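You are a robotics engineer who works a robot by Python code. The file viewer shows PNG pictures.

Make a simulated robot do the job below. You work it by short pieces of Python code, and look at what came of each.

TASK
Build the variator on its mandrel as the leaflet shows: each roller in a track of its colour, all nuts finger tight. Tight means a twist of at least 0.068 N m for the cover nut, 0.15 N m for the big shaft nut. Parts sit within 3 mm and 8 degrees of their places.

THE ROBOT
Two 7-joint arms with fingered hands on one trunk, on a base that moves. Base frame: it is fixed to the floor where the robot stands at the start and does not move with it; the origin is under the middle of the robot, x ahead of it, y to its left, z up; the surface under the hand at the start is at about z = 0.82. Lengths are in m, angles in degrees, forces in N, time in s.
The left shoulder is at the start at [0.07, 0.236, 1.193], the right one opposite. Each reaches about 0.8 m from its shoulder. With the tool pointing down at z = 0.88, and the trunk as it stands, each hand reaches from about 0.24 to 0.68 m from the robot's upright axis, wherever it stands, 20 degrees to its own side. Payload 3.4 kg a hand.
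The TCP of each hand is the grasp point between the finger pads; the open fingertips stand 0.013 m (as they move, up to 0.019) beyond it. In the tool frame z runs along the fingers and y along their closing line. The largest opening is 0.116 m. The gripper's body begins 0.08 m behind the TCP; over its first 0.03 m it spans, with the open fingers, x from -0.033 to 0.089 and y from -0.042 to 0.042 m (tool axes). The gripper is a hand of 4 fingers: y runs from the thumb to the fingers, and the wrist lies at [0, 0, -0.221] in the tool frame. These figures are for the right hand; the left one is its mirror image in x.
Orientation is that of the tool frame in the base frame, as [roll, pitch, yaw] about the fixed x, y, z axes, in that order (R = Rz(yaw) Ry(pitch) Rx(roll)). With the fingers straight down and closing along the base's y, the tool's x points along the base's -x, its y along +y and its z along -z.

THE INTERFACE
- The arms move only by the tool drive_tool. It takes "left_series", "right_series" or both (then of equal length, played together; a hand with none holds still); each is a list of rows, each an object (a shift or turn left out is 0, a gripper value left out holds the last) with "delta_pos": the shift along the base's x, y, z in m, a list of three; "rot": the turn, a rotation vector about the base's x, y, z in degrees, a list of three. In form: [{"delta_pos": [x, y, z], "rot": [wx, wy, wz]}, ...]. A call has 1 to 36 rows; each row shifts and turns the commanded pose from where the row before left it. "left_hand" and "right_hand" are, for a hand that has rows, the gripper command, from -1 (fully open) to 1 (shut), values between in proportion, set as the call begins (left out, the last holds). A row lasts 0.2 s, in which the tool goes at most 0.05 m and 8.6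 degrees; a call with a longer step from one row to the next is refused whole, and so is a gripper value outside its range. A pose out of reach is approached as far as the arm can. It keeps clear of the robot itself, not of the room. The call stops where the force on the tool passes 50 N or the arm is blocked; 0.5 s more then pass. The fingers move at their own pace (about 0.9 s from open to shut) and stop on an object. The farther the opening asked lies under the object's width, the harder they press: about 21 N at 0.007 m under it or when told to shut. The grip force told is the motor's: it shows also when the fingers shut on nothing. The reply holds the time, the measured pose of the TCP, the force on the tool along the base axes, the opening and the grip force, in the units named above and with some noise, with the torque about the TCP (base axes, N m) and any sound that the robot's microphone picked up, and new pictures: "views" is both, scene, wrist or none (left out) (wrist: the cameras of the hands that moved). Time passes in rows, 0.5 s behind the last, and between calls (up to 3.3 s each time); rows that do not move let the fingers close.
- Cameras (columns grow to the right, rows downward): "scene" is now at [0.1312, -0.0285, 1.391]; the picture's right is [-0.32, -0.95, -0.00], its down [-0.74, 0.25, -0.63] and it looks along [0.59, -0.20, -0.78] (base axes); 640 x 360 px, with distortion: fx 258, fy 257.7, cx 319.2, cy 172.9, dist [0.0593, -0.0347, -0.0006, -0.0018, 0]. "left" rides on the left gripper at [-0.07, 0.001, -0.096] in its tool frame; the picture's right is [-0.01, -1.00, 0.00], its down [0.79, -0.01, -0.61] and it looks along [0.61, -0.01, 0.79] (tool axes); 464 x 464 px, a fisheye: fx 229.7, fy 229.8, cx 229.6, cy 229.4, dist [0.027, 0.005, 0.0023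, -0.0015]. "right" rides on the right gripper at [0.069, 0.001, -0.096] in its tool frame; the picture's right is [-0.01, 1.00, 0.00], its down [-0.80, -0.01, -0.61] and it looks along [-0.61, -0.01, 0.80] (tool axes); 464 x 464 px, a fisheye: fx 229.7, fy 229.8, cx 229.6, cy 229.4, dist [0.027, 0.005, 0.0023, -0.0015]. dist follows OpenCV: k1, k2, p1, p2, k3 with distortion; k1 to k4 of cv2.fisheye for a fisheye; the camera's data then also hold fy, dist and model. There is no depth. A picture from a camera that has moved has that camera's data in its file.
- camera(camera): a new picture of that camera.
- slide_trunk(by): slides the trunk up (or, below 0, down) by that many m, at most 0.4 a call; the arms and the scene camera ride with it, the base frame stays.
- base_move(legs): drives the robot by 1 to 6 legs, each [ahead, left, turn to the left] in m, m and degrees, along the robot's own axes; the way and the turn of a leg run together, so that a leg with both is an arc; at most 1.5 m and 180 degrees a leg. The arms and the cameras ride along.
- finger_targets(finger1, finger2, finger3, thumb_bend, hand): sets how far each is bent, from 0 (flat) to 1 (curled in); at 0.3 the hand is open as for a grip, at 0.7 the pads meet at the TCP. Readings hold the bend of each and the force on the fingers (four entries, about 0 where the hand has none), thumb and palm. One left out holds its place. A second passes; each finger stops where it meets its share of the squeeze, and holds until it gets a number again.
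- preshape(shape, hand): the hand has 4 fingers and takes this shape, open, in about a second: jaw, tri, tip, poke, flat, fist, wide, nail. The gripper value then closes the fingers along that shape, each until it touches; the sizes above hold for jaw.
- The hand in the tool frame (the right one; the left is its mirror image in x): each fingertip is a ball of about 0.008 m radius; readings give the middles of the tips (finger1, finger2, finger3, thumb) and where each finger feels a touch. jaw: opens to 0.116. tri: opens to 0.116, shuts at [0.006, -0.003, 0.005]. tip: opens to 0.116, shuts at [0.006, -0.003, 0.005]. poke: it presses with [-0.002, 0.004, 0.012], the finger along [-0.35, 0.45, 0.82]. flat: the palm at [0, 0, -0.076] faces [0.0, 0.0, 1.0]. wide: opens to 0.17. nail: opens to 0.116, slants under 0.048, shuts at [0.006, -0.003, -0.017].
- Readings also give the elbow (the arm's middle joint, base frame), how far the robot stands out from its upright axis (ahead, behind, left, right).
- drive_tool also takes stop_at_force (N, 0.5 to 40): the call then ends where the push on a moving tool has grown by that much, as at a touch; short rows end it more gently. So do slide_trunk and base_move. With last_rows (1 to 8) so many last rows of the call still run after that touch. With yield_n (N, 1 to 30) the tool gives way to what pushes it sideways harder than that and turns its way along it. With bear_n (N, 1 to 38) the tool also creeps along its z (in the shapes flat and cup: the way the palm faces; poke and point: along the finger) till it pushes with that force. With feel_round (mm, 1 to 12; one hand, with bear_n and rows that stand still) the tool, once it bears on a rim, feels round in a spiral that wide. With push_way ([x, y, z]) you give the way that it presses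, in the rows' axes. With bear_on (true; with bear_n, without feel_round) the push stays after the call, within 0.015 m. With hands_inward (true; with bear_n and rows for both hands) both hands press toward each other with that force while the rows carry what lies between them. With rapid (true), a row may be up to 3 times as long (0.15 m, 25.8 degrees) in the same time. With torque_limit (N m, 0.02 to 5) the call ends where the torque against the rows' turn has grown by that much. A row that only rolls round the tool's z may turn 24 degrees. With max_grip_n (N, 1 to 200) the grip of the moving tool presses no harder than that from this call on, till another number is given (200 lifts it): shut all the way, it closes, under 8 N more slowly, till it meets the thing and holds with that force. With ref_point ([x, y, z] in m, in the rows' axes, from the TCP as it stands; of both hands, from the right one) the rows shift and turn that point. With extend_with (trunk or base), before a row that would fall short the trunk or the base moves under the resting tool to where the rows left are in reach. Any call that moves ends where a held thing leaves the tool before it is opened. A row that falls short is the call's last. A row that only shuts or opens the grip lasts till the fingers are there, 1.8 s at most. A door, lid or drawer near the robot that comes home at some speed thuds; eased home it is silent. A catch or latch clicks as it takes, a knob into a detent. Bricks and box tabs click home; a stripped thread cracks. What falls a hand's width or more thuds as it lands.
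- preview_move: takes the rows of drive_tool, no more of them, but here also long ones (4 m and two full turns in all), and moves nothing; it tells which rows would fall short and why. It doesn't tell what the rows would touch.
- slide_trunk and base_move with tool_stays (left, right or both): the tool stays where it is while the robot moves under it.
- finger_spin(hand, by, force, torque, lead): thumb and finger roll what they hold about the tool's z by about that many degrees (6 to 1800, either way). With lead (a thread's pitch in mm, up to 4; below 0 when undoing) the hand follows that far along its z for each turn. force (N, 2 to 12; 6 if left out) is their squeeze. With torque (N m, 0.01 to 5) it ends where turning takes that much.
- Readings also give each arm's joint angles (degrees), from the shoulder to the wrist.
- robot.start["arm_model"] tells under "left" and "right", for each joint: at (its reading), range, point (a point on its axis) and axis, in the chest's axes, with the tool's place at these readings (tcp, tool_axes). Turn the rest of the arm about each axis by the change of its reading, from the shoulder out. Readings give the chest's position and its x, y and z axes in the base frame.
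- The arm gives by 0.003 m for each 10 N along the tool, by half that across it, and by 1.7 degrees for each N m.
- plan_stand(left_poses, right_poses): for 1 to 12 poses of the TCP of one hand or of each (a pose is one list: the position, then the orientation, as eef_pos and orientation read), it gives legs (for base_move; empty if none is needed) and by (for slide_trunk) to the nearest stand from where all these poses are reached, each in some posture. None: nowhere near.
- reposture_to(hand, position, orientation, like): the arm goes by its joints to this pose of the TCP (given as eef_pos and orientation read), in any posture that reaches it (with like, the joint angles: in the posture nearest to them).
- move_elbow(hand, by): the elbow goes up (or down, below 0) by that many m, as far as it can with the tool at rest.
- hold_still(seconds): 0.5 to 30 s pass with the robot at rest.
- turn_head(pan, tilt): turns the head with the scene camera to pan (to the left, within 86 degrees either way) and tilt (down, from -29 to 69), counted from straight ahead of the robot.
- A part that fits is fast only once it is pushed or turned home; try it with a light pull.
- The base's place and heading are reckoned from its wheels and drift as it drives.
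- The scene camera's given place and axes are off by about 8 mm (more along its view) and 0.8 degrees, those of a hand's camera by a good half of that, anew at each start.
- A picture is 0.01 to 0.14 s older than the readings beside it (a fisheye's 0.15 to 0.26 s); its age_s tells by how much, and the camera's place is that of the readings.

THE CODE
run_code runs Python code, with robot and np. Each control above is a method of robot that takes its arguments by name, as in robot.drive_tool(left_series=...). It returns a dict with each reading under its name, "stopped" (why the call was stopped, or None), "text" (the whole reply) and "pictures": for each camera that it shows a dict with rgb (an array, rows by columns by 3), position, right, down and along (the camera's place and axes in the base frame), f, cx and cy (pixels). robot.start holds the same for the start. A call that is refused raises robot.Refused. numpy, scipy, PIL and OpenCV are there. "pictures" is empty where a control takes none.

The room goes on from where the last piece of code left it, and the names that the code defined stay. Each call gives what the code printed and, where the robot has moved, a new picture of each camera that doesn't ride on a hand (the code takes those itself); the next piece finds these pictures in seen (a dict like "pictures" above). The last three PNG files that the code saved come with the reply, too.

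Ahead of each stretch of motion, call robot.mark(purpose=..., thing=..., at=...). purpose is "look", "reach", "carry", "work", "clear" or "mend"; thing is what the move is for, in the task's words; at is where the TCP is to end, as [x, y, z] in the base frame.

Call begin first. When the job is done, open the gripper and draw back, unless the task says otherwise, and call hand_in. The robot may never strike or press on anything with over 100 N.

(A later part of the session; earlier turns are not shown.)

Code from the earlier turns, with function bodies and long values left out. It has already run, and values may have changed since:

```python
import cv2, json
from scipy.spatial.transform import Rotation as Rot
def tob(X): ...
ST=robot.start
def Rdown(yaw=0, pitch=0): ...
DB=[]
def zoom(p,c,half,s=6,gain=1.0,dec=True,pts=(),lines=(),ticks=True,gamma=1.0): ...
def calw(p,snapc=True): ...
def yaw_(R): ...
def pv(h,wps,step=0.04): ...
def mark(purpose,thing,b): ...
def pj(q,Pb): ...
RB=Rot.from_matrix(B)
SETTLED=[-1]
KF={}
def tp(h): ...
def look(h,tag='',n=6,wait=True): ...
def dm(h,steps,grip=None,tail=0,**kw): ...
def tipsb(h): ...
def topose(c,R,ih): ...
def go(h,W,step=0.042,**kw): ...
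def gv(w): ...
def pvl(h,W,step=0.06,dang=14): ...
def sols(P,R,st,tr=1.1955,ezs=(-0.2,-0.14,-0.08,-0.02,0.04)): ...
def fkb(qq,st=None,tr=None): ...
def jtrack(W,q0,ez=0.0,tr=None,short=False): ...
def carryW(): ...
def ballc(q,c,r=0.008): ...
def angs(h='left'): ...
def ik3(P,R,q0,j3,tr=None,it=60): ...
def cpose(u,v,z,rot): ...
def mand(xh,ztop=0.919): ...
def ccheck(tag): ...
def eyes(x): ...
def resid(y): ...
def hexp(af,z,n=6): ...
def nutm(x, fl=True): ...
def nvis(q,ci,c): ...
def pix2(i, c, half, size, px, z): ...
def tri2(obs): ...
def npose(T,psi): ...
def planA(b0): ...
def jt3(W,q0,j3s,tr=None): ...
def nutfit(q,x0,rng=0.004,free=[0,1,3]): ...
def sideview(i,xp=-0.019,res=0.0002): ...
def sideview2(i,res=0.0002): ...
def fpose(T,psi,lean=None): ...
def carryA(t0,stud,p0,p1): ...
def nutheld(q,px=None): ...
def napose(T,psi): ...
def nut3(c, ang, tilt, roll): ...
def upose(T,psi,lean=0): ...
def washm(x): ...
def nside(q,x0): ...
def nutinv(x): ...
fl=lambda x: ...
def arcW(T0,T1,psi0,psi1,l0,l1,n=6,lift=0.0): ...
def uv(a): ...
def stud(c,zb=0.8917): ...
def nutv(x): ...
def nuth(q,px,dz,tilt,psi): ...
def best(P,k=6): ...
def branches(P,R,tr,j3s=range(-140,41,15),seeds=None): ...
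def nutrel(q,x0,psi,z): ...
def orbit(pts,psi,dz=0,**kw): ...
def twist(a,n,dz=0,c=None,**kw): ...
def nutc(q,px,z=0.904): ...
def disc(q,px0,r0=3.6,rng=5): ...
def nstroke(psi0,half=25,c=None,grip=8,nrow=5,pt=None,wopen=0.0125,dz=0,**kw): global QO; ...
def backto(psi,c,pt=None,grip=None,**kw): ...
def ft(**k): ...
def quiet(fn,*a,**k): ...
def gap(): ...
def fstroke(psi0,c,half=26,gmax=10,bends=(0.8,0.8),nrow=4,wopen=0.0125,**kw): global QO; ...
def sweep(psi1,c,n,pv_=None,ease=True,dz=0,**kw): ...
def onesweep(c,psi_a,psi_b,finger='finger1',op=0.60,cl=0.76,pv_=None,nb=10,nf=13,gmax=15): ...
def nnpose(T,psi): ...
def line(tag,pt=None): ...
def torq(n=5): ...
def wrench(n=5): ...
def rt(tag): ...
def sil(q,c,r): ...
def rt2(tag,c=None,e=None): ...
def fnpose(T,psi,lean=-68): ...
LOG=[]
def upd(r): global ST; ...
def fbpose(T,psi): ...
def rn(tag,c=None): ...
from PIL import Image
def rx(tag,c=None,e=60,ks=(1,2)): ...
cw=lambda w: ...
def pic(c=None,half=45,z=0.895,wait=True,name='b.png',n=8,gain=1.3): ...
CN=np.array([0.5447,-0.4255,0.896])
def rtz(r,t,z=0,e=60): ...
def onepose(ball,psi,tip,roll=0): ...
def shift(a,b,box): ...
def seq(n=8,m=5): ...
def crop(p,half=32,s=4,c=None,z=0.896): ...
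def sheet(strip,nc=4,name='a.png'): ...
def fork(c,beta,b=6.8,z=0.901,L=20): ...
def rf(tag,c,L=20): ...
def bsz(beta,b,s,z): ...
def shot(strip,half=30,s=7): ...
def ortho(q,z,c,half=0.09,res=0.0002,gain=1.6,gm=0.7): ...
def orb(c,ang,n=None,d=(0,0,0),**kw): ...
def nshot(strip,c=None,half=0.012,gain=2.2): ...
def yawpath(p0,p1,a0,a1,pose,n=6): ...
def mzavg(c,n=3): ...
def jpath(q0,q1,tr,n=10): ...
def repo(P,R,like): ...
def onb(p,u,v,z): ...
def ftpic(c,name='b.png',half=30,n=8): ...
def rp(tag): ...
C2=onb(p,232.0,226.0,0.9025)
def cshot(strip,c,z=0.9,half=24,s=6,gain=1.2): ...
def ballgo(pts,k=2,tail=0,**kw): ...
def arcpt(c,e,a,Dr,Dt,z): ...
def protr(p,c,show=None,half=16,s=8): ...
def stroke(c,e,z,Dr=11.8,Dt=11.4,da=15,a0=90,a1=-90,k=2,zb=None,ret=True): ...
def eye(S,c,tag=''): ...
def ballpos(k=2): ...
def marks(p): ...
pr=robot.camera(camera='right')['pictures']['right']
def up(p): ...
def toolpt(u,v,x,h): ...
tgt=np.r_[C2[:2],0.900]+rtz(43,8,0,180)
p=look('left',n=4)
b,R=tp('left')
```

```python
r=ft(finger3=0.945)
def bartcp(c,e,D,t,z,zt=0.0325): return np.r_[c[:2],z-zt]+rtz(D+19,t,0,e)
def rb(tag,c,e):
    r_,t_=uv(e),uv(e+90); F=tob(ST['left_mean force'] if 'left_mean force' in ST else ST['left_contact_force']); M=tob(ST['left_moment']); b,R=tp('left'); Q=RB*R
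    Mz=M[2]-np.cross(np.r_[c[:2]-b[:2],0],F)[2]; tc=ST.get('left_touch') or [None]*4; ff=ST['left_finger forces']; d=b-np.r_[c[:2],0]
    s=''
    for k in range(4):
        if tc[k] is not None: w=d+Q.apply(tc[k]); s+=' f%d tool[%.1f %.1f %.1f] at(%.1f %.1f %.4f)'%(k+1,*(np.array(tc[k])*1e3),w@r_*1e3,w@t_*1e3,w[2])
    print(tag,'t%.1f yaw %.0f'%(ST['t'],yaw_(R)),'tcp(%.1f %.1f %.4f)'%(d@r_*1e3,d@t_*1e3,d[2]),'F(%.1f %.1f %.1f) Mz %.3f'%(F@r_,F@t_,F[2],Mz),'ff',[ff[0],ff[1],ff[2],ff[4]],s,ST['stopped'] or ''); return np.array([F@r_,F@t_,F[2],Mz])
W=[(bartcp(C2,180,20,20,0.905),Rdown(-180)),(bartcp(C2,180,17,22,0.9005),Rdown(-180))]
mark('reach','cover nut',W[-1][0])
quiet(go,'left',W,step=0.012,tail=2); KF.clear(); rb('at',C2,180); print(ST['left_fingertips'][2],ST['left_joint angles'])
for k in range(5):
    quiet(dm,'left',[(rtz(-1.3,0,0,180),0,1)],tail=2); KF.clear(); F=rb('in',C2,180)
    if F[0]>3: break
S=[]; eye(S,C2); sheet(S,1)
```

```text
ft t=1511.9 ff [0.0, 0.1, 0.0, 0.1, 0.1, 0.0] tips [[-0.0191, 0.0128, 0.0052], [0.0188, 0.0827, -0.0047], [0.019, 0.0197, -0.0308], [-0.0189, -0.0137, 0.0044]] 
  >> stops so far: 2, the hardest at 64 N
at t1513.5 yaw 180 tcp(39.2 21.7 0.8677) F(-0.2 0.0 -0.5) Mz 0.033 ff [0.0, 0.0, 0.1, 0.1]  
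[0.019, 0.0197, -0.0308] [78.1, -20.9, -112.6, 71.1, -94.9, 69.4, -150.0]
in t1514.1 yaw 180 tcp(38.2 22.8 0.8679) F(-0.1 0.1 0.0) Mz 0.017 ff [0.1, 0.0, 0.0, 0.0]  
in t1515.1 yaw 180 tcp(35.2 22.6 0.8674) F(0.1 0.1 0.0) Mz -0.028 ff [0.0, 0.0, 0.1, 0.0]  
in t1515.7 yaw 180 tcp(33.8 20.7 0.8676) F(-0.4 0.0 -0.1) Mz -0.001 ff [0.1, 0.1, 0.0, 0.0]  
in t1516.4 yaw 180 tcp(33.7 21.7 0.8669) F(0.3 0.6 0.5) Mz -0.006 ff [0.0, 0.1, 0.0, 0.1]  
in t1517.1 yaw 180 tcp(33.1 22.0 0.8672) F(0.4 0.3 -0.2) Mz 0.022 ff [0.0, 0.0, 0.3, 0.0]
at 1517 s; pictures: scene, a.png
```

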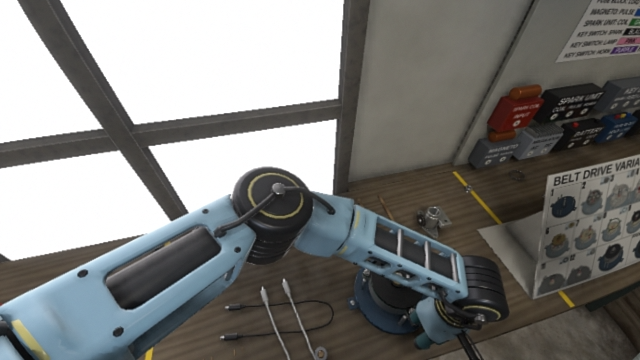

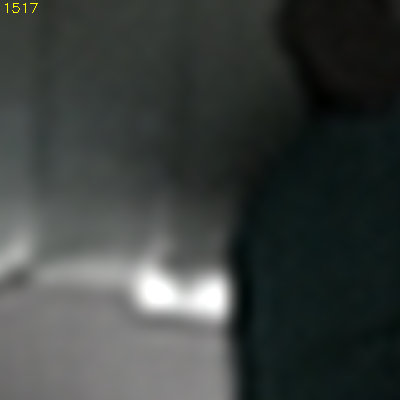

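```python
mark('work','cover nut',bartcp(C2,180,13,-10,0.9005))
S=[]
quiet(dm,'left',[(rtz(-1.5,0,0,180),0,1)],tail=2); KF.clear(); F=rb('in',C2,180); eye(S,C2)
if F[0]<2.5: quiet(dm,'left',[(rtz(-1.0,0,0,180),0,1)],tail=2); KF.clear(); F=rb('in',C2,180)
for k in range(5):
    quiet(dm,'left',[(rtz(0,-6.5,0,180),0,2)],tail=0); KF.clear(); F=rb('pull',C2,180); eye(S,C2)
    if np.linalg.norm(F[:3])>18: break
sheet(S,3)
```

```text
in t1517.8 yaw -180 tcp(32.7 22.0 0.8677) F(1.2 -0.1 -0.2) Mz 0.019 ff [0.1, 0.0, 1.2, 0.1]  f3 tool[26.3 -21.6 -33.1] at(6.4 0.5 0.9009) 
in t1518.5 yaw -180 tcp(31.0 22.2 0.8676) F(2.3 -0.0 -0.1) Mz -0.001 ff [0.0, 0.0, 2.6, 0.0]  f3 tool[26.2 -22.0 -33.2] at(4.8 0.3 0.9009) 
pull t1519.6 yaw 180 tcp(31.2 16.6 0.8673) F(4.0 2.5 0.2) Mz 0.021 ff [0.0, 0.1, 4.7, 0.0]  f3 tool[26.2 -18.1 -33.7] at(5.2 -1.2 0.9013) 
pull t1520.7 yaw 180 tcp(30.9 10.4 0.8671) F(3.3 1.2 -1.1) Mz 0.032 ff [0.0, 0.0, 3.5, 0.0]  f3 tool[25.4 -10.6 -33.8] at(5.6 0.0 0.9011) 
pull t1521.8 yaw 180 tcp(30.4 2.3 0.8680) F(3.4 -1.4 -0.4) Mz 0.020 ff [0.0, 0.1, 3.3, 0.0]  f3 tool[25.9 -3.1 -33.2] at(4.6 -0.7 0.9013) 
pull t1523.0 yaw 180 tcp(30.9 -3.7 0.8675) F(2.5 -0.8 0.3) Mz 0.024 ff [0.0, 0.0, 2.7, 0.1]  f3 tool[24.6 3.5 -34.1] at(6.4 -0.1 0.9016) 
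pull t1524.1 yaw 180 tcp(29.9 -9.9 0.8675) F(0.5 -0.8 0.9) Mz -0.019 ff [0.0, 0.1, 1.3, 0.0]  f3 tool[24.6 10.3 -30.8] at(5.4 0.5 0.8982)
at 1524 s; pictures: scene, a.png
```

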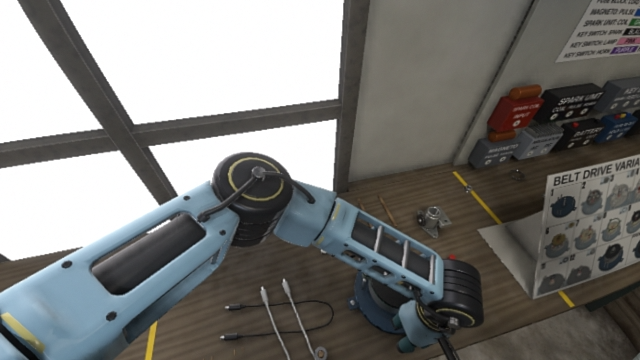

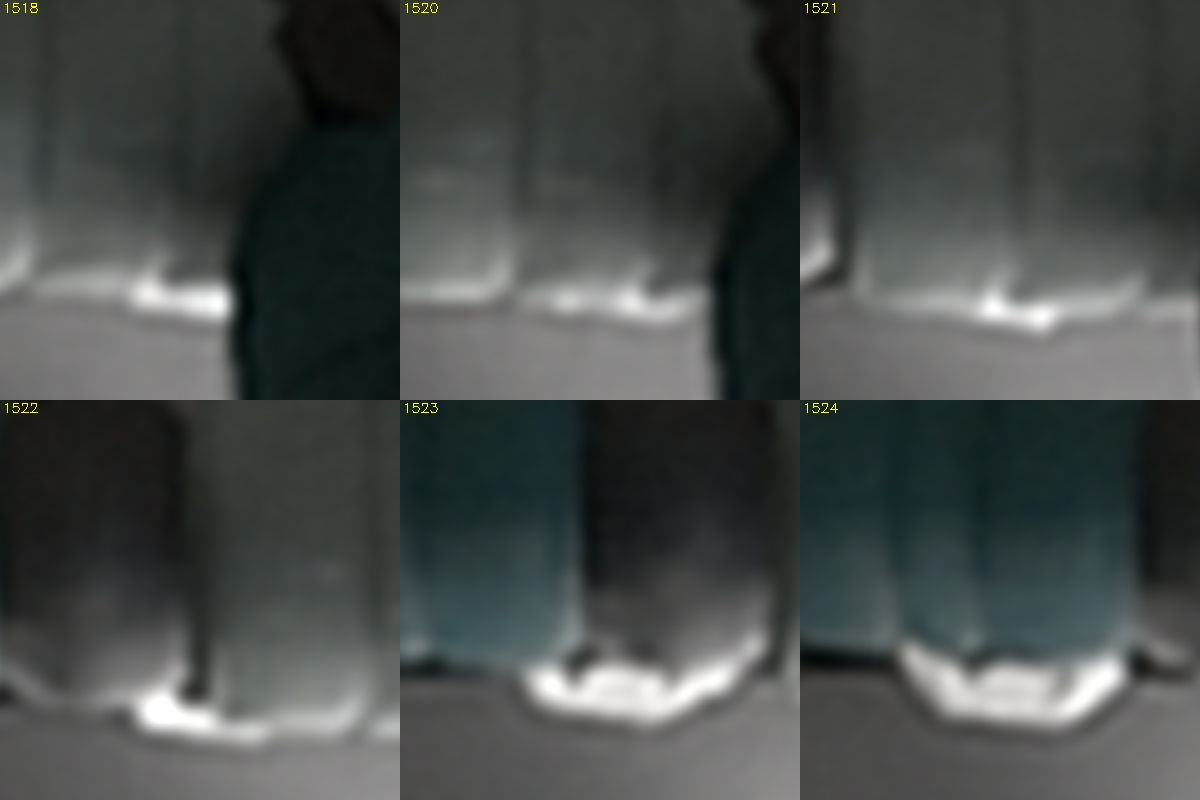

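```python
S=[]
quiet(dm,'left',[(rtz(7,2,0,180),0,1),(rtz(2,10,0,180),0,1)],tail=0); KF.clear(); rb('back',C2,180); eye(S,C2)
quiet(dm,'left',[(rtz(0,12,0,180),0,1),(rtz(-3,9,-0.7,180),0,1),(rtz(-4,0,0,180),0,1),(rtz(-2,0,0,180),0,1)],tail=2); KF.clear(); rb('in',C2,180)
for k in range(3):
    quiet(dm,'left',[(rtz(-1.5,0,0,180),0,1)],tail=3); KF.clear(); F=rb('in',C2,180)
    if F[0]>9: break
sheet(S,1)
```

```text
back t1525.2 yaw 180 tcp(38.5 0.7 0.8681) F(-0.8 0.6 0.0) Mz 0.015 ff [0.0, 0.0, 0.1, 0.0]  
in t1526.6 yaw 180 tcp(31.0 21.7 0.8670) F(2.0 0.4 0.3) Mz 0.028 ff [0.0, 0.0, 2.1, 0.0]  f3 tool[25.8 -20.6 -33.4] at(5.2 1.3 0.9006) 
in t1528.1 yaw -180 tcp(31.1 22.6 0.8668) F(4.0 0.0 -0.0) Mz -0.010 ff [0.0, 0.0, 4.2, 0.0]  f3 tool[25.8 -21.9 -33.6] at(5.4 0.8 0.9006) 
in t1529.0 yaw 180 tcp(29.9 23.3 0.8674) F(5.5 -0.3 3.1) Mz 0.194 ff [0.0, 0.0, 0.1, 0.1]  
in t1530.0 yaw -180 tcp(29.2 22.1 0.8688) F(7.8 0.0 5.6) Mz 0.079 ff [0.1, 0.0, 0.0, 0.1]
at 1530 s; pictures: scene, a.png
```

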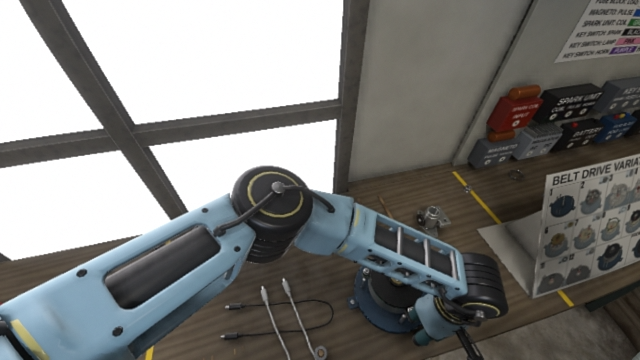

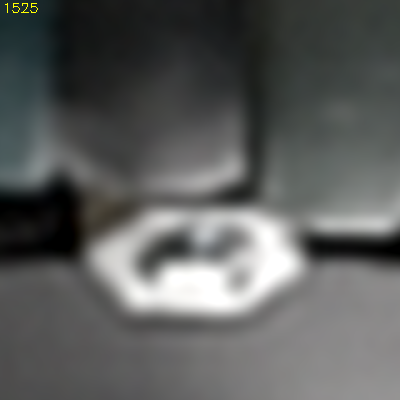

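```python
def rack(c,e,L=32,dz=-0.7,S=None,ret=True,dr=0):
    out=[]
    quiet(dm,'left',[(rtz(0,-L/2,dz/2,e),0,4)],tail=0); KF.clear(); out.append(rb('mid',c,e))
    quiet(dm,'left',[(rtz(0,-L/2,dz/2,e),0,4)],tail=0); KF.clear(); out.append(rb('end',c,e))
    if ret:
        quiet(dm,'left',[(rtz(7,1,0,e),0,1),(rtz(4,9,0,e),0,1)],tail=0); KF.clear()
        if S is not None: eye(S,c)
        quiet(dm,'left',[(rtz(-1,L-18,0,e),0,1),(rtz(-4,8,0,e),0,1),(rtz(-4,0,0,e),0,1),(rtz(-2+dr,0,0,e),0,1)],tail=0); KF.clear(); rb('on',c,e)
    return out
S=[]
quiet(dm,'left',[(rtz(4.0,0,0,180),0,1)],tail=2); KF.clear(); rb('eased',C2,180)
rack(C2,180,S=S); rack(C2,180,S=S)
sheet(S,2)
```

```text
eased t1534.0 yaw -180 tcp(30.0 21.7 0.8685) F(4.2 -0.2 3.6) Mz 0.093 ff [0.0, 0.1, 0.0, 0.0]  
mid t1535.4 yaw 180 tcp(31.0 7.8 0.8660) F(0.0 0.2 0.2) Mz -0.004 ff [0.1, 0.0, 0.1, 0.1]  
end t1536.7 yaw 180 tcp(29.8 -9.4 0.8656) F(2.7 -0.1 1.0) Mz 0.032 ff [0.0, 0.0, 0.0, 0.0]  
on t1538.8 yaw 180 tcp(31.4 24.1 0.8649) F(2.4 -0.9 -1.0) Mz 0.013 ff [0.1, 0.0, 2.3, 0.0]  f3 tool[26.6 -27.4 -35.2] at(4.8 -3.1 0.9002) 
mid t1540.3 yaw -180 tcp(30.7 6.8 0.8656) F(2.3 0.2 1.4) Mz 0.010 ff [0.0, 0.1, 0.1, 0.0]  
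end t1541.7 yaw 180 tcp(28.9 -10.7 0.8664) F(0.4 -0.7 0.0) Mz 0.003 ff [0.0, 0.0, 0.2, 0.1]  
on t1543.7 yaw 180 tcp(31.0 21.6 0.8661) F(2.4 0.6 0.9) Mz 0.027 ff [0.0, 0.0, 2.6, 0.1]  f3 tool[26.3 -22.1 -33.9] at(4.7 -0.3 0.9002)
at 1544 s; pictures: scene, a.png
```

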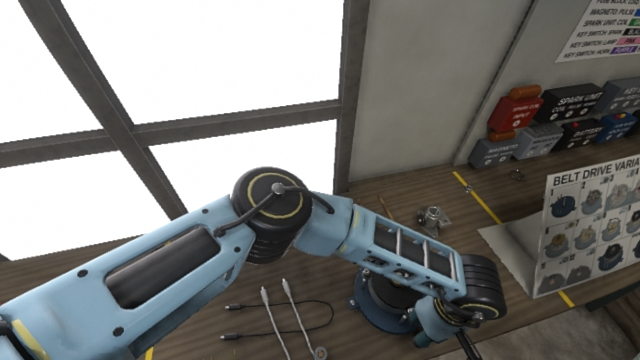

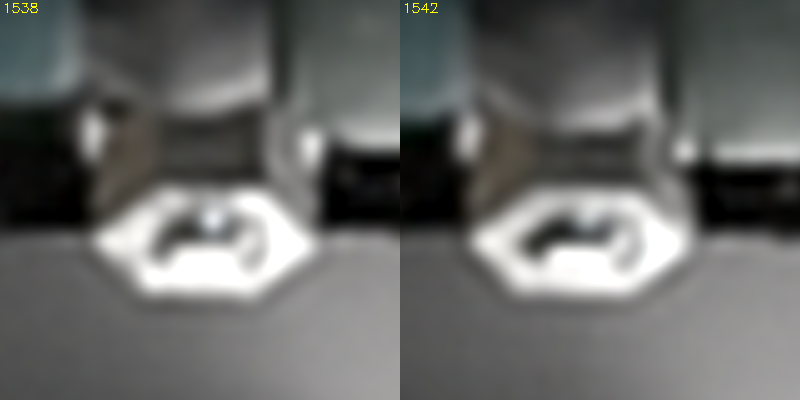

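```python
import ast
def parse(t):
    d={}
    for l in t.split('\n'):
        if ': ' in l:
            k,v=l.split(': ',1)
            try: d[k]=ast.literal_eval(v.replace('-,','None,').replace('-]','None]'))
            except Exception: d[k]=v
    return d
Ls=[parse(s if isinstance(s,str) else s['text']) for s in LOG]
for d in Ls:
    if d.get('t',0)<1480 or 'left_moment' not in d: continue
    F=np.array(d['left_contact_force']); M=np.array(d['left_moment'])
    if np.linalg.norm(F)<2.5: continue
    R=Rot.from_euler('xyz',d['left_orientation'],degrees=True); Ft=R.inv().apply(F); Mt=R.inv().apply(M); p0=np.cross(Ft,Mt)/(Ft@Ft)
    print(d['t'],'ff',d['left_finger forces'][:3],'Ft',np.round(Ft,1),'mean',np.round(R.inv().apply(d.get('left_mean force',[0,0,0])),1),'Mt',np.round(Mt,2),'p0',np.round(p0*1e3),'pitch %.0f'%(Mt@Ft/(Ft@Ft)*1e3),'tip3',np.round(np.array(d['left_fingertips'][2])*1e3,1),d['left_bend'][2], d.get('sound',''))
print(set(k for d in Ls for k in d))
```

```text
1480.2 ff [0.0, 0.0, 0.0] Ft [ 0.9 -2.3 -2.3] mean [ 0.4 -1.5 -0.9] Mt [ 0.07  0.04 -0.01] p0 [ 10. -12.  17.] pitch -1 tip3 [ 18.6 -23.2   4.5] 0.59 
1487.4 ff [0.0, 0.0, 2.4] Ft [ -4.    1.4 -15.8] mean [-1.5 -0.8 -3.7] Mt [-0.    0.21 -0.01] p0 [12. -0. -3.] pitch 2 tip3 [18.9 -4.4  3.6] 0.72 
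1488.6 ff [0.0, 0.1, 0.0] Ft [ -2.5  -1.4 -15.3] mean [ -3.2  -1.4 -15.5] Mt [ 0.06  0.25 -0.03] p0 [16. -4. -2.] pitch -0 tip3 [18.8 -4.   3. ] 0.72 
1494.8 ff [0.0, 0.0, 0.0] Ft [ -0.9 -10.5 -32.9] mean [ -0.7 -10.9 -30.7] Mt [ 0.98  0.62 -0.2 ] p0 [ 19. -27.   8.] pitch -0 tip3 [ 18.8 -24.4   5.1] 0.58 
1496.3 ff [0.1, 0.0, 0.2] Ft [ -1.8 -11.8 -29.9] mean [ -1.6 -10.  -30. ] Mt [ 0.92  0.58 -0.24] p0 [ 20. -27.  10.] pitch -1 tip3 [ 18.6 -23.1   4.8] 0.59 
1497.4 ff [0.2, 0.0, 0.1] Ft [-4.8 -6.9 -5.6] mean [-3.7 -7.8 -6.6] Mt [ 0.28  0.05 -0.22] p0 [ 18. -26.  16.] pitch -5 tip3 [ 18.6 -27.3   7.4] 0.57 
1497.9 ff [0.0, 0.0, 0.0] Ft [-2.3 -5.8 -4.2] mean [-3.4 -7.3 -5. ] Mt [ 0.3   0.05 -0.25] p0 [ 30. -32.  29.] pitch 1 tip3 [ 18.6 -27.3   7.4] 0.57 
1503.8 ff [0.0, 0.0, 2.5] Ft [-0.9  3.1 -0.9] mean [-0.8  2.  -1.1] Mt [0.02 0.01 0.02] p0 [ 6. -0. -7.] pitch -1 tip3 [ 19.1 -12.3   3.4] 0.68 
1505.3 ff [0.0, 0.0, 6.5] Ft [-0.8  6.5 -1.2] mean [-1.3  5.1 -2.2] Mt [0.03 0.05 0.1 ] p0 [16.  1. -5.] pitch 4 tip3 [ 18.7 -10.3   4. ] 0.68 
1506.8 ff [0.1, 0.0, 11.3] Ft [ 0.8 10.  -5. ] mean [-0.   9.6 -4.2] Mt [0.08 0.11 0.2 ] p0 [20. -4. -5.] pitch 1 tip3 [ 18.7 -10.3   4. ] 0.68 
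1518.5 ff [0.0, 0.0, 2.6] Ft [-2.8 -0.7  0.3] mean [-2.3 -0.1  0.1] Mt [-0.01  0.1  -0.05] p0 [  0. -17. -35.] pitch -8 tip3 [ 19.   19.7 -30.8] 0.94 
1519.6 ff [0.0, 0.1, 4.7] Ft [-4.1  2.4 -0.2] mean [0. 0. 0.] Mt [ 0.07  0.18 -0.01] p0 [  1.  -3. -40.] pitch 6 tip3 [ 19.   19.7 -30.8] 0.94 
1520.7 ff [0.0, 0.0, 3.5] Ft [-3.3  1.1  1.1] mean [0. 0. 0.] Mt [ 0.02  0.1  -0.03] p0 [-10.  -6. -26.] pitch -0 tip3 [ 18.7  22.4 -31.6] 0.95 
1521.8 ff [0.0, 0.1, 3.3] Ft [-3.3 -1.5  0.4] mean [0. 0. 0.] Mt [-0.04  0.12 -0.07] p0 [  4. -19. -35.] pitch -5 tip3 [ 20.2  22.5 -34.3] 0.96 
1523.0 ff [0.0, 0.0, 2.7] Ft [-2.5 -0.9 -0.3] mean [0. 0. 0.] Mt [-0.04  0.08 -0.04] p0 [  9. -13. -34.] pitch 7 tip3 [ 18.9  19.4 -32.4] 0.95 
1528.1 ff [0.0, 0.0, 4.2] Ft [-4.   1.4  0.2] mean [-4.  -0.1  0. ] Mt [ 0.03  0.16 -0.08] p0 [ -8. -18. -37.] pitch 6 tip3 [ 18.4  18.2 -30.7] 0.93 
1529.0 ff [0.0, 0.0, 0.1] Ft [-10.4   0.1  -9. ] mean [-5.5 -0.4 -3.1] Mt [ 0.32  0.39 -0.33] p0 [ 18. -33. -21.] pitch -1 tip3 [ 18.7  21.  -32.4] 0.95 
1530.0 ff [0.1, 0.0, 0.0] Ft [-10.1   0.6  -8. ] mean [-7.7 -0.3 -5.6] Mt [ 0.26  0.59 -0.25] p0 [ 27. -28. -37.] pitch -1 tip3 [ 19.1  20.3 -31.7] 0.94 
1534.0 ff [0.0, 0.1, 0.0] Ft [-4.8  0.7 -4.3] mean [-4.1 -0.4 -3.6] Mt [ 0.13  0.19 -0.19] p0 [ 16. -34. -23.] pitch 8 tip3 [ 18.8  19.9 -30.5] 0.94 
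1536.7 ff [0.0, 0.0, 0.0] Ft [-2.7 -0.2 -1. ] mean [0. 0. 0.] Mt [-0.01  0.12 -0.01] p0 [ 14.  -2. -38.] pitch 3 tip3 [ 18.8  19.9 -30.5] 0.94 
1538.8 ff [0.1, 0.0, 2.3] Ft [-2.4 -1.   1. ] mean [0. 0. 0.] Mt [-0.    0.08 -0.1 ] p0 [  2. -31. -26.] pitch -23 tip3 [ 18.8  19.9 -30.5] 0.94 
1540.3 ff [0.0, 0.1, 0.1] Ft [-2.3  0.1 -1.4] mean [0. 0. 0.] Mt [-0.02  0.11 -0.02] p0 [ 20.  -3. -33.] pitch 11 tip3 [ 19.   18.9 -29.9] 0.93 
1543.7 ff [0.0, 0.0, 2.6] Ft [-2.4  0.6 -0.9] mean [0. 0. 0.] Mt [ 0.02  0.11 -0.06] p0 [  9. -23. -39.] pitch 11 tip3 [ 19.   19.4 -31. ] 0.94 
{'right_gripper_force', 'right_finger forces', 'left_shape', 'right_elbow', 'chest position', 'right_fingertips', 'right_width', 'trunk travel left (down, up)', 'left_bend', 't', 'left_moment', 'left_eef_pos', 'left_finger forces', 'left_mean force', 'right_joint angles', 'right_contact_force', 'right_shape', 'left_gripper_force', 'right_eef_pos', 'left_width', 'left_orientation', 'robot x, y, heading', 'left_joint angles', 'right_moment', 'left_contact_force', 'stands out', 'right_orientation', 'stopped in row 12 (left hand)', 'right_bend', 'chest axes', 'stopped in row 3 (left hand)', 'stopped in row 2 (left hand)', 'head pan, tilt', 'stops so far', 'right_mean force', 'left_fingertips', 'left_elbow', 'left_touch', "left joints allow a turn about the tool's z of"}
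at 1544 s; pictures: none, as the robot has not moved
```

```python
def frames(c,n=12,half=22,s=4):
    L=[robot.camera(camera='left')['pictures']['left']['rgb'].astype(np.float32) for _ in range(n)]
    return L
def jitter(L,box):
    x0,y0,x1,y1=box; ref=np.mean([l[y0:y1,x0:x1].mean(2) for l in L],0); w=cv2.createHanningWindow((x1-x0,y1-y0),cv2.CV_32F)
    return np.array([cv2.phaseCorrelate(ref,l[y0:y1,x0:x1].mean(2).copy(),w)[0] for l in L])
quiet(dm,'left',[(rtz(1.5,-9,-2.0,180),0,2)],tail=2); KF.clear(); rb('low',C2,180)
for k in range(5):
    quiet(dm,'left',[(rtz(-1.2,0,0,180),0,1)],tail=3); KF.clear(); F=rb('in',C2,180); print('     inst',ST['left_contact_force'],ST['left_moment'],ST['left_fingertips'][2])
    if ST['left_finger forces'][2]<0.5 and F[0]>2: break
SETTLED[0]=ST['t']; p=look('left',n=3)
Image.fromarray(zoom(p,(250,280),70,6,gain=1.4,gamma=0.7,pts=[pj(p,np.r_[C2[:2],0.9023])[0]])).save('a.png')
```

```text
low t1544.5 yaw 180 tcp(30.8 13.2 0.8639) F(2.4 0.1 1.3) Mz 0.010 ff [0.1, 0.0, 0.1, 0.0]  
in t1545.4 yaw -180 tcp(30.4 14.4 0.8644) F(3.9 0.1 2.1) Mz -0.004 ff [0.0, 0.1, 0.1, 0.0]  
     inst [-4.2, 1.5, 1.0] [-0.03, -0.21, 0.05] [0.0185, 0.0197, -0.0326]
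at 1546 s; pictures: scene, a.png
```

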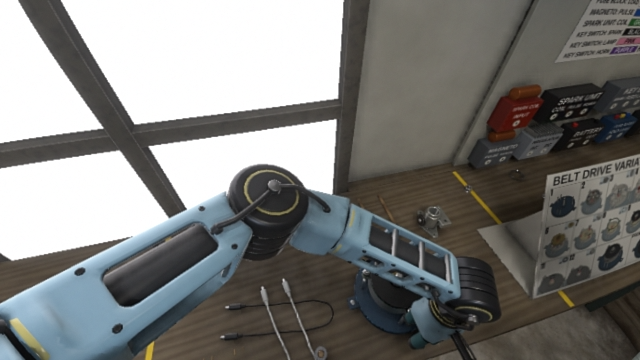

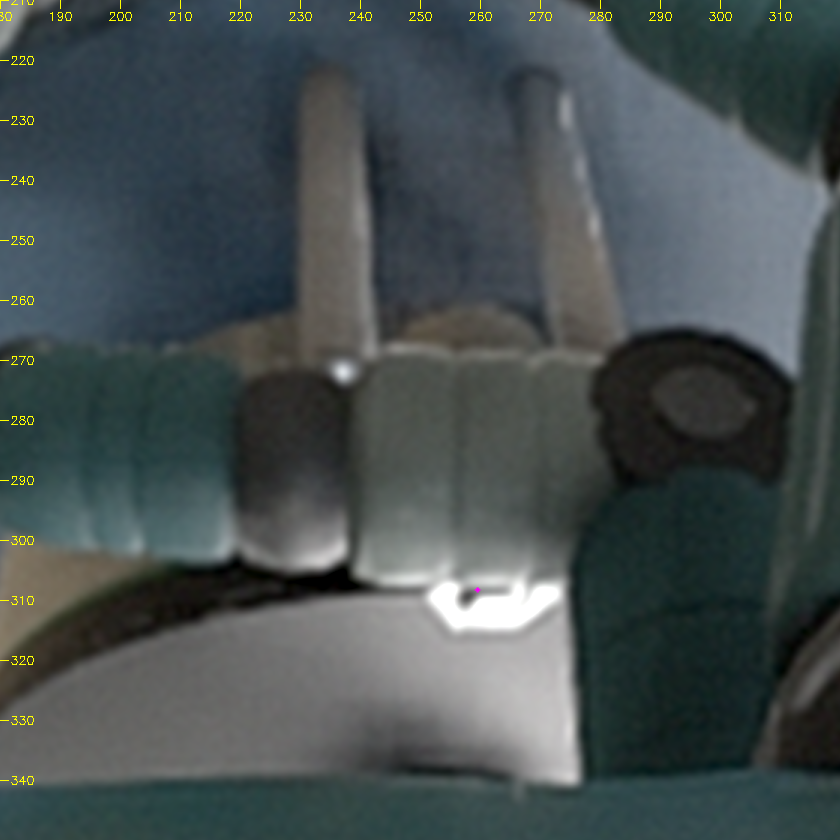

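```python
ims=[];rows=[]
for k in range(8):
    upd(robot.hold_still(seconds=0.5)); fr=[robot.camera(camera='left')['pictures']['left'] for _ in range(3)]
    ims.append(np.mean([f['rgb'].astype(np.float32) for f in fr],0)); print(ST['t'],ST['left_contact_force'],ST['left_mean force'],ST['left_finger forces'][2],[f.get('age_s') for f in fr])
SETTLED[0]=ST['t']
for nm,box in dict(bar=(195,255,250,310),posts=(215,205,295,265),rim=(180,305,250,340),nut=(243,300,283,330)).items():
    print(nm,np.round(jitter(ims,box),2).tolist())
Image.fromarray(np.vstack([np.hstack([cv2.resize((255*(np.clip(i[255:325,215:295]/255*1.3,0,1))**0.7).astype(np.uint8),None,fx=4,fy=4,interpolation=cv2.INTER_CUBIC) for i in ims[j:j+4]]) for j in (0,4)])).save('a.png')
```

```text
1548.7 [-3.4, 0.3, 1.4] [-4.67, 1.08, 1.8] 0.1 [0.198, 0.205, 0.188]
1549.5 [-4.2, 1.3, 3.2] [-4.55, 1.1, 2.86] 0.0 [0.199, 0.195, 0.212]
1550.1 [-2.6, 0.3, 2.3] [-4.73, 1.06, 2.6] 0.2 [0.192, 0.189, 0.206]
1550.8 [-6.1, 2.0, 2.7] [-4.76, 0.9, 2.18] 0.1 [0.186, 0.192, 0.209]
1551.4 [-4.5, 1.2, 2.1] [-4.67, 0.67, 2.29] 0.1 [0.216, 0.189, 0.196]
1552.1 [-5.7, 2.2, 4.6] [-4.41, 1.42, 2.55] 0.0 [0.209, 0.206, 0.189]
1552.7 [-6.4, 1.7, 4.1] [-4.65, 0.84, 2.61] 0.0 [0.213, 0.186, 0.203]
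1553.4 [-5.2, 0.5, 2.7] [-4.58, 1.03, 2.35] 0.0 [0.216, 0.213, 0.196]
bar [[-0.01, 0.02], [-0.06, -0.02], [-0.07, 0.09], [0.04, -0.03], [0.01, -0.02], [-0.0, 0.03], [0.02, 0.01], [-0.03, -0.08]]
posts [[0.0, -0.04], [0.1, 0.13], [0.07, -0.32], [0.06, -0.07], [0.18, -0.09], [0.3, -0.46], [-0.23, 0.07], [-0.26, -0.27]]
rim [[-0.08, 0.01], [-0.0, -0.09], [0.05, 0.02], [-0.07, 0.04], [0.12, 0.01], [-0.04, 0.14], [0.01, 0.11], [-0.07, -0.05]]
nut [[-0.11, -0.15], [0.0, -0.01], [-0.29, 0.18], [-0.64, 0.14], [-0.71, 0.13], [-0.77, -0.04], [-0.82, 0.08], [-0.7, -0.26]]
at 1554 s; pictures: scene, a.png
```

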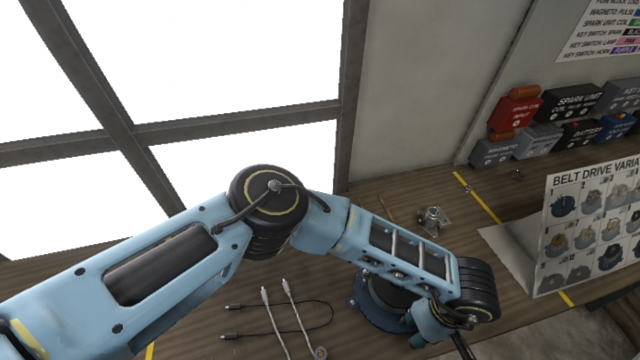

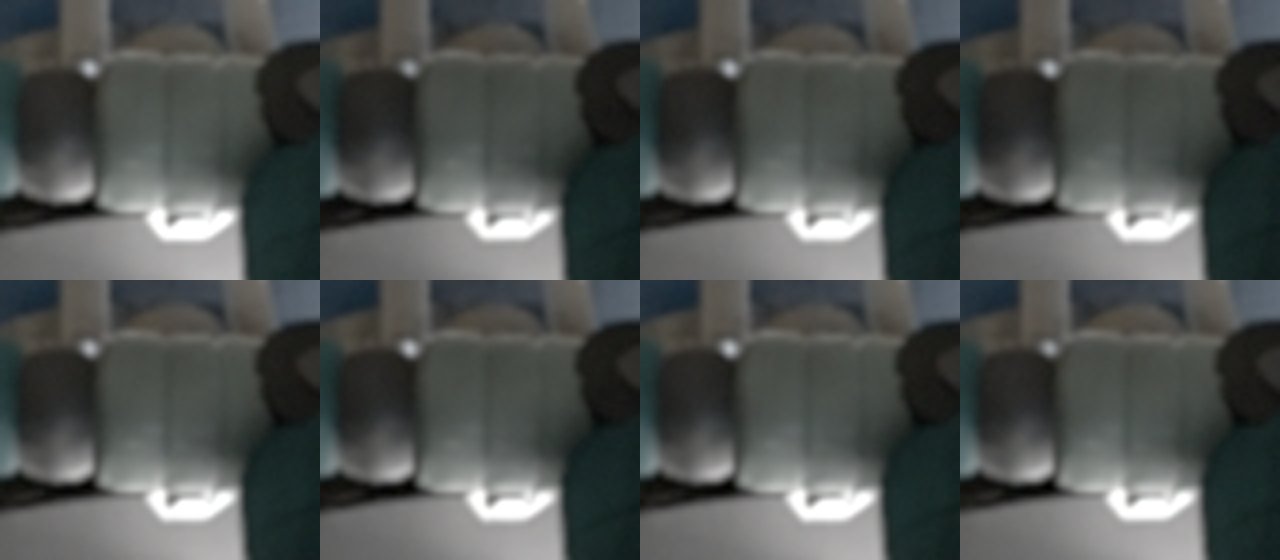

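```python
quiet(dm,'left',[(rtz(6,0,2,180),0,1),(rtz(1,0,4.0,180),0,1)],tail=2); KF.clear(); rb('off',C2,180)
S=[]; eye(S,C2,'free')
for k in range(8):
    quiet(dm,'left',[(rtz(-1.6,0,0,180),0,1)],tail=2); KF.clear(); F=rb('in',C2,180)
    if (ST['left_finger forces'][2]<0.5 and F[0]>2) or F[0]>9: break
eye(S,C2,'load'); sheet(S,2)
```

```text
off t1556.2 yaw 180 tcp(36.4 13.9 0.8682) F(0.1 -0.5 0.4) Mz -0.021 ff [0.0, 0.1, 0.0, 0.0]  
in t1556.8 yaw 180 tcp(34.0 12.8 0.8687) F(-0.1 0.2 -0.1) Mz -0.010 ff [0.1, 0.0, 0.0, 0.1]  
in t1557.5 yaw 180 tcp(33.5 13.2 0.8688) F(0.1 0.1 -0.3) Mz 0.010 ff [0.0, 0.1, 0.0, 0.0]  
in t1558.4 yaw 180 tcp(31.6 14.0 0.8685) F(0.7 0.0 -0.2) Mz 0.011 ff [0.0, 0.0, 0.8, 0.0]  f3 tool[27.2 -14.8 -32.3] at(4.4 -0.6 0.9009) 
in t1559.1 yaw -180 tcp(30.1 13.3 0.8686) F(2.7 -0.0 0.6) Mz 0.032 ff [0.0, 0.0, 2.7, 0.0]  f3 tool[26.3 -17.0 -32.0] at(3.8 -3.5 0.9007) 
in t1560.4 yaw -180 tcp(30.5 13.2 0.8696) F(4.4 0.3 0.8) Mz 0.063 ff [0.0, 0.0, 4.6, 0.0]  f3 tool[25.8 -15.8 -31.6] at(4.8 -2.5 0.9014) 
in t1561.3 yaw -180 tcp(29.7 12.6 0.8710) F(7.2 2.9 3.1) Mz 0.044 ff [0.0, 0.0, 9.1, 0.0]  f3 tool[24.6 -14.9 -31.4] at(5.3 -2.1 0.9027) 
in t1562.0 yaw -180 tcp(29.6 12.7 0.8712) F(9.3 1.9 3.6) Mz 0.057 ff [0.0, 0.0, 10.2, 0.0]  f3 tool[24.9 -16.2 -29.3] at(5.0 -3.4 0.9008)
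at 1562 s; pictures: scene, a.png
```

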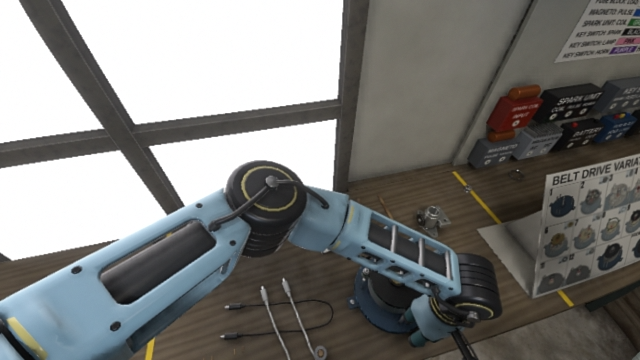

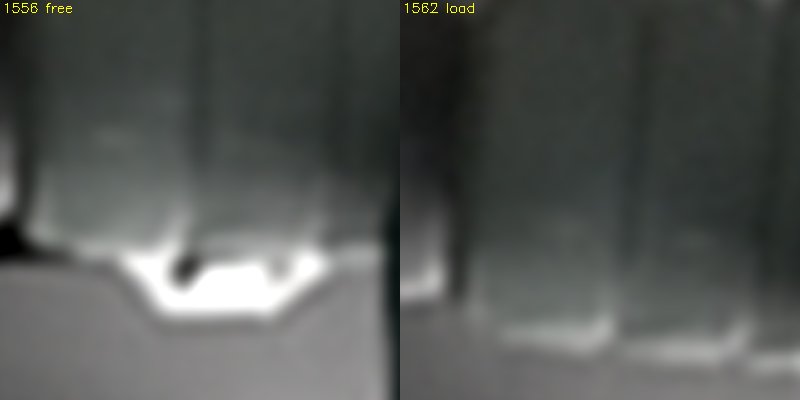

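```python
S=[]
quiet(dm,'left',[(rtz(2.2,-2,0,180),0,1),(rtz(0,-8,0,180),0,2)],tail=0); KF.clear(); rb('mid',C2,180)
quiet(dm,'left',[(rtz(0,-12,0,180),0,3)],tail=0); KF.clear(); rb('end',C2,180)
quiet(dm,'left',[(rtz(9,1,0,180),0,1),(rtz(5,9,0,180),0,1)],tail=0); KF.clear(); rb('back',C2,180); eye(S,C2)
quiet(dm,'left',[(rtz(-1,14,-0.5,180),0,1),(rtz(-5,8,0,180),0,1),(rtz(-5,0,0,180),0,1),(rtz(-2,0,0,180),0,1)],tail=0); KF.clear(); rb('on',C2,180)
quiet(dm,'left',[(rtz(0,-16,-0.3,180),0,4)],tail=0); KF.clear(); rb('mid',C2,180)
quiet(dm,'left',[(rtz(0,-16,-0.3,180),0,4)],tail=0); KF.clear(); rb('end',C2,180)
quiet(dm,'left',[(rtz(8,1,0,180),0,1),(rtz(5,9,0,180),0,1)],tail=0); KF.clear(); rb('back',C2,180); eye(S,C2)
sheet(S,2)
```

```text
mid t1563.1 yaw 180 tcp(30.2 5.2 0.8702) F(8.3 3.1 0.2) Mz 0.030 ff [0.0, 0.1, 7.7, 0.0]  f3 tool[24.7 -5.3 -30.8] at(5.6 0.1 0.9011) 
end t1564.2 yaw 180 tcp(29.3 -8.3 0.8703) F(8.9 -0.1 1.3) Mz 0.043 ff [0.0, 0.0, 0.1, 0.1]  
back t1565.1 yaw 180 tcp(41.4 1.4 0.8718) F(0.3 -0.7 -0.4) Mz -0.047 ff [0.0, 0.0, 0.1, 0.0]  
on t1566.3 yaw 180 tcp(30.6 23.4 0.8693) F(3.5 0.4 0.2) Mz 0.020 ff [0.0, 0.0, 3.7, 0.1]  f3 tool[26.0 -27.2 -31.0] at(4.6 -3.6 0.9004) 
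mid t1567.7 yaw -180 tcp(31.0 8.5 0.8692) F(6.9 -0.4 3.4) Mz 0.050 ff [0.0, 0.1, 0.0, 0.0]  
end t1569.1 yaw 180 tcp(32.2 -8.5 0.8687) F(9.3 -0.5 2.0) Mz -0.006 ff [0.1, 0.0, 0.1, 0.1]  
back t1570.1 yaw 180 tcp(42.1 1.1 0.8690) F(0.2 -0.8 -0.5) Mz -0.013 ff [0.0, 0.1, 0.0, 0.0]
at 1570 s; pictures: scene, a.png
```

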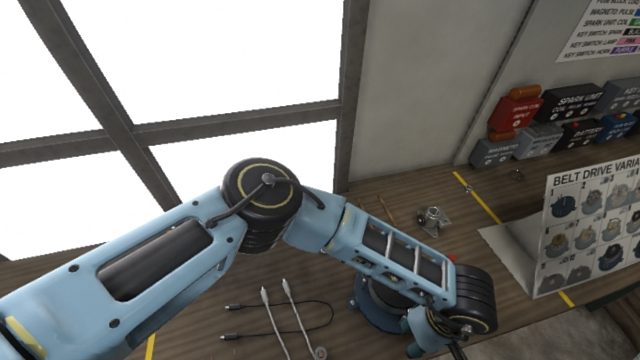

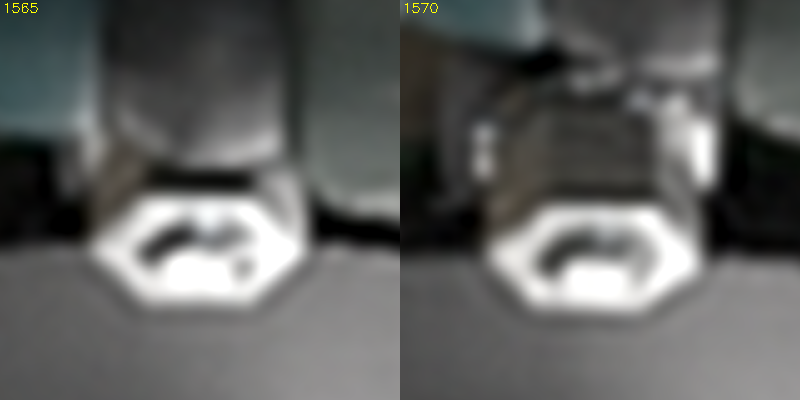

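```python
S=[]
def viewang(p,c):
    o=np.r_[tob(p['position'])] if False else None
for d in DB[395:500]:
    if d['cam']!='left': continue
    s=d['st']
    if max(s['left_finger forces'])>0.5 or np.linalg.norm(s['left_contact_force'])>2.5: continue
    try: q=calw(d)
    except Exception as e: continue
    c=pj(q,np.r_[CN[:2],0.896])[0]
    if 150<c[0]<320 and 150<c[1]<300:
        im=zoom(q,c,20,5,gain=1.3,gamma=0.75,ticks=False).copy(); cv2.putText(im,'%d y%.0f'%(d['id'],s['left_orientation'][2]),(2,12),0,0.45,(255,255,0),1); S.append(im)
print(len(S)); sheet(S[:42],7)
```

```text
28
at 1570 s; pictures: a.png
```

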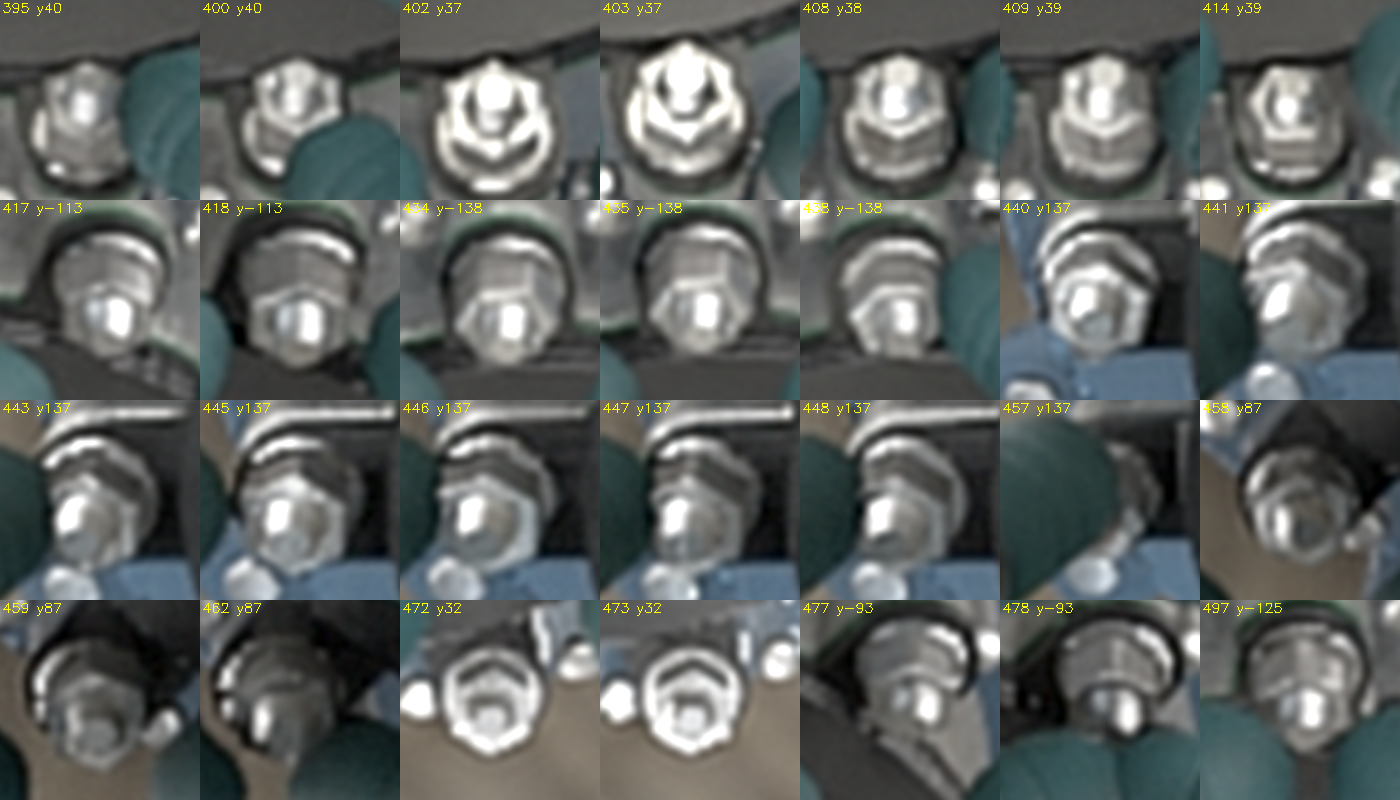

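```python
def sp(c,psi,y0,zb,x0=0.019): R=Rdown(psi); return topose(np.r_[c[:2],zb],R,np.array([x0,y0*1e-3,0.0047])),R
b,R=tp('left')
W=[(b+[0,0,0.05],R)]+[sp(C2,ps,3,z) for ps,z in ((-150,0.925),(-110,0.92),(-70,0.915),(-30,0.91),(5,0.90))]+[sp(C2,ps,-8,0.899) for ps in (5,-30,-60,-90,-120,-150,-185)]
r=pv('left',W); print(r['text'][:600])
```

```text
preview left : every row is in reach
every row is in reach
left fingertips at the last pose, as now bent (base frame): [[0.338, -0.61, 0.897], [0.41, -0.574, 0.907], [0.34, -0.572, 0.924], [0.312, -0.609, 0.898]]
at 1570 s; pictures: scene
```

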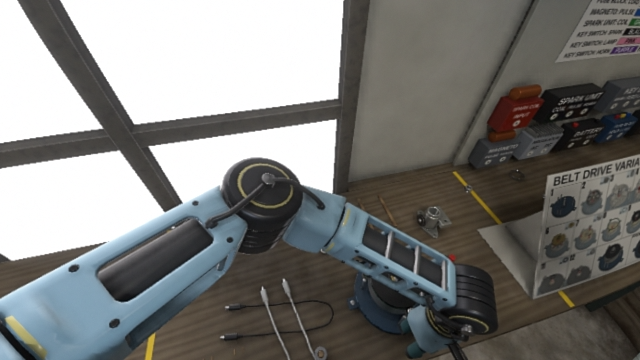

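```python
mark('reach','cover nut',sp(C2,5,3,0.899)[0])
quiet(dm,'left',[([0,0,0.03],0,1),([0,0,0.035],0,1)]); KF.clear()
r=ft(finger1=0,finger2=0,thumb_bend=0,finger3=0.65)
W=[sp(C2,ps,3,z) for ps,z in ((-140,0.938),(-100,0.938),(-60,0.935),(-20,0.925),(5,0.912))]
quiet(go,'left',W,step=0.03,dang=8,tail=2); KF.clear(); print(ST['left_bend'],ST['left_joint angles']); rx('over',C2,180,(2,))
p=pic(C2,40,0.90,wait=False)
```

```text
ft t=1572.6 ff [0.0, 0.0, 0.0, 0.1, 0.0, 0.0] tips [[-0.0195, 0.0578, 0.006], [0.0181, 0.0918, -0.0103], [0.0199, -0.007, -0.002], [-0.0192, -0.0865, -0.0067]] 
  >> stops so far: 2, the hardest at 64 N
[0.01, 0.0, 0.65, 0.0] [84.4, -10.0, -107.1, 79.9, -92.5, 73.3, 31.2]
over t1578.2 yaw 5 F(0.1 -0.3 0.1) Mz 0.055 ff [0.1, 0.0, 0.0, 0.0] g 0.0 f3(1.6 19.5 0.9107)
at 1578 s; pictures: scene, b.png
```

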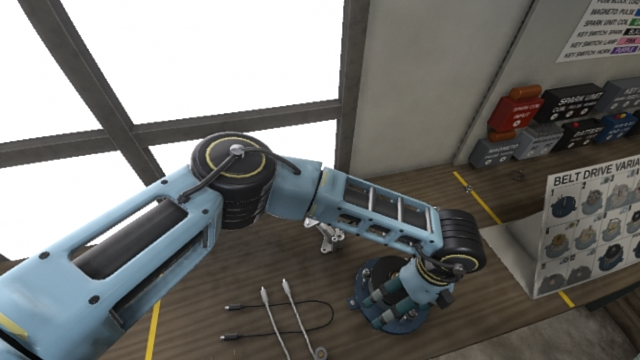

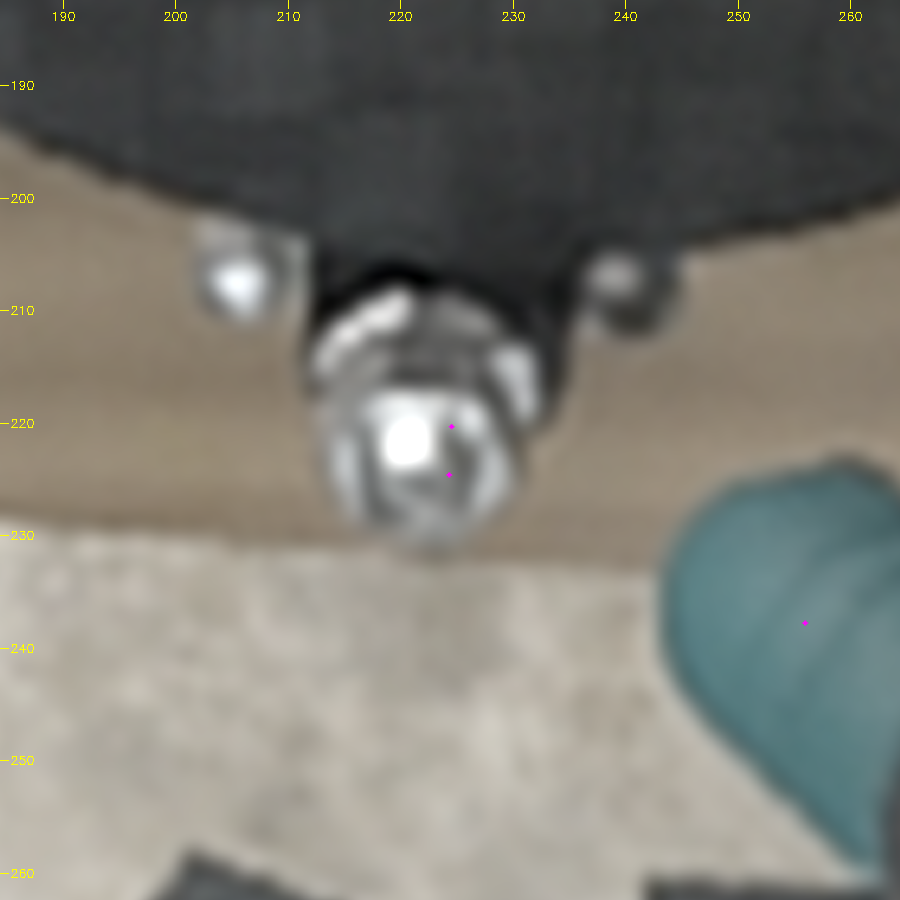

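```python
C2=np.array([0.4489,-0.4802,0.896]); S=[]
def ty(): b,R=tp('left'); return (RB*R).apply([0,1,0])
mark('work','cover nut',sp(C2,-185,-8,0.899)[0])
quiet(go,'left',[sp(C2,5,2,0.8992)],step=0.008,tail=1); KF.clear(); rx('down',C2,180,(2,))
quiet(dm,'left',[(ty()*0.009,0,3)],tail=1); KF.clear(); rx('on',C2,180,(2,)); eye(S,C2,'on')
for k in range(3):
    orb(C2,-62,5,rapid=True); KF.clear(); rx('sw',C2,180,(2,)); eye(S,C2,'%d'%k)
sheet(S,4)
```

```text
down t1579.4 yaw 5 F(-0.1 -0.0 0.1) Mz -0.010 ff [0.1, 0.1, 0.0, 0.0] g 0.1 f3(-1.6 16.4 0.9004) 
on t1580.7 yaw 5 F(-1.4 4.3 0.4) Mz 0.037 ff [0.0, 0.1, 5.3, 0.1] g 3.1 f3(-1.7 10.4 0.8984)@[1.9 5.1 -1.0] 
sw t1582.4 yaw -57 F(2.9 4.0 -0.5) Mz 0.058 ff [0.0, 0.1, 5.6, 0.1] g 2.3 f3(9.5 4.6 0.8995)@[1.1 4.7 0.1] 
sw t1584.1 yaw -119 F(3.1 0.7 9.3) Mz -0.002 ff [0.0, 0.0, 0.1, 0.0] g 0.2 f3(7.4 -5.8 0.9052) 
sw t1585.8 yaw 179 F(0.5 -1.4 0.3) Mz -0.024 ff [0.1, 0.0, 1.0, 0.1] g 0.7 f3(-3.9 -9.9 0.8999)@[-3.0 5.3 0.8]
at 1586 s; pictures: scene, a.png
```

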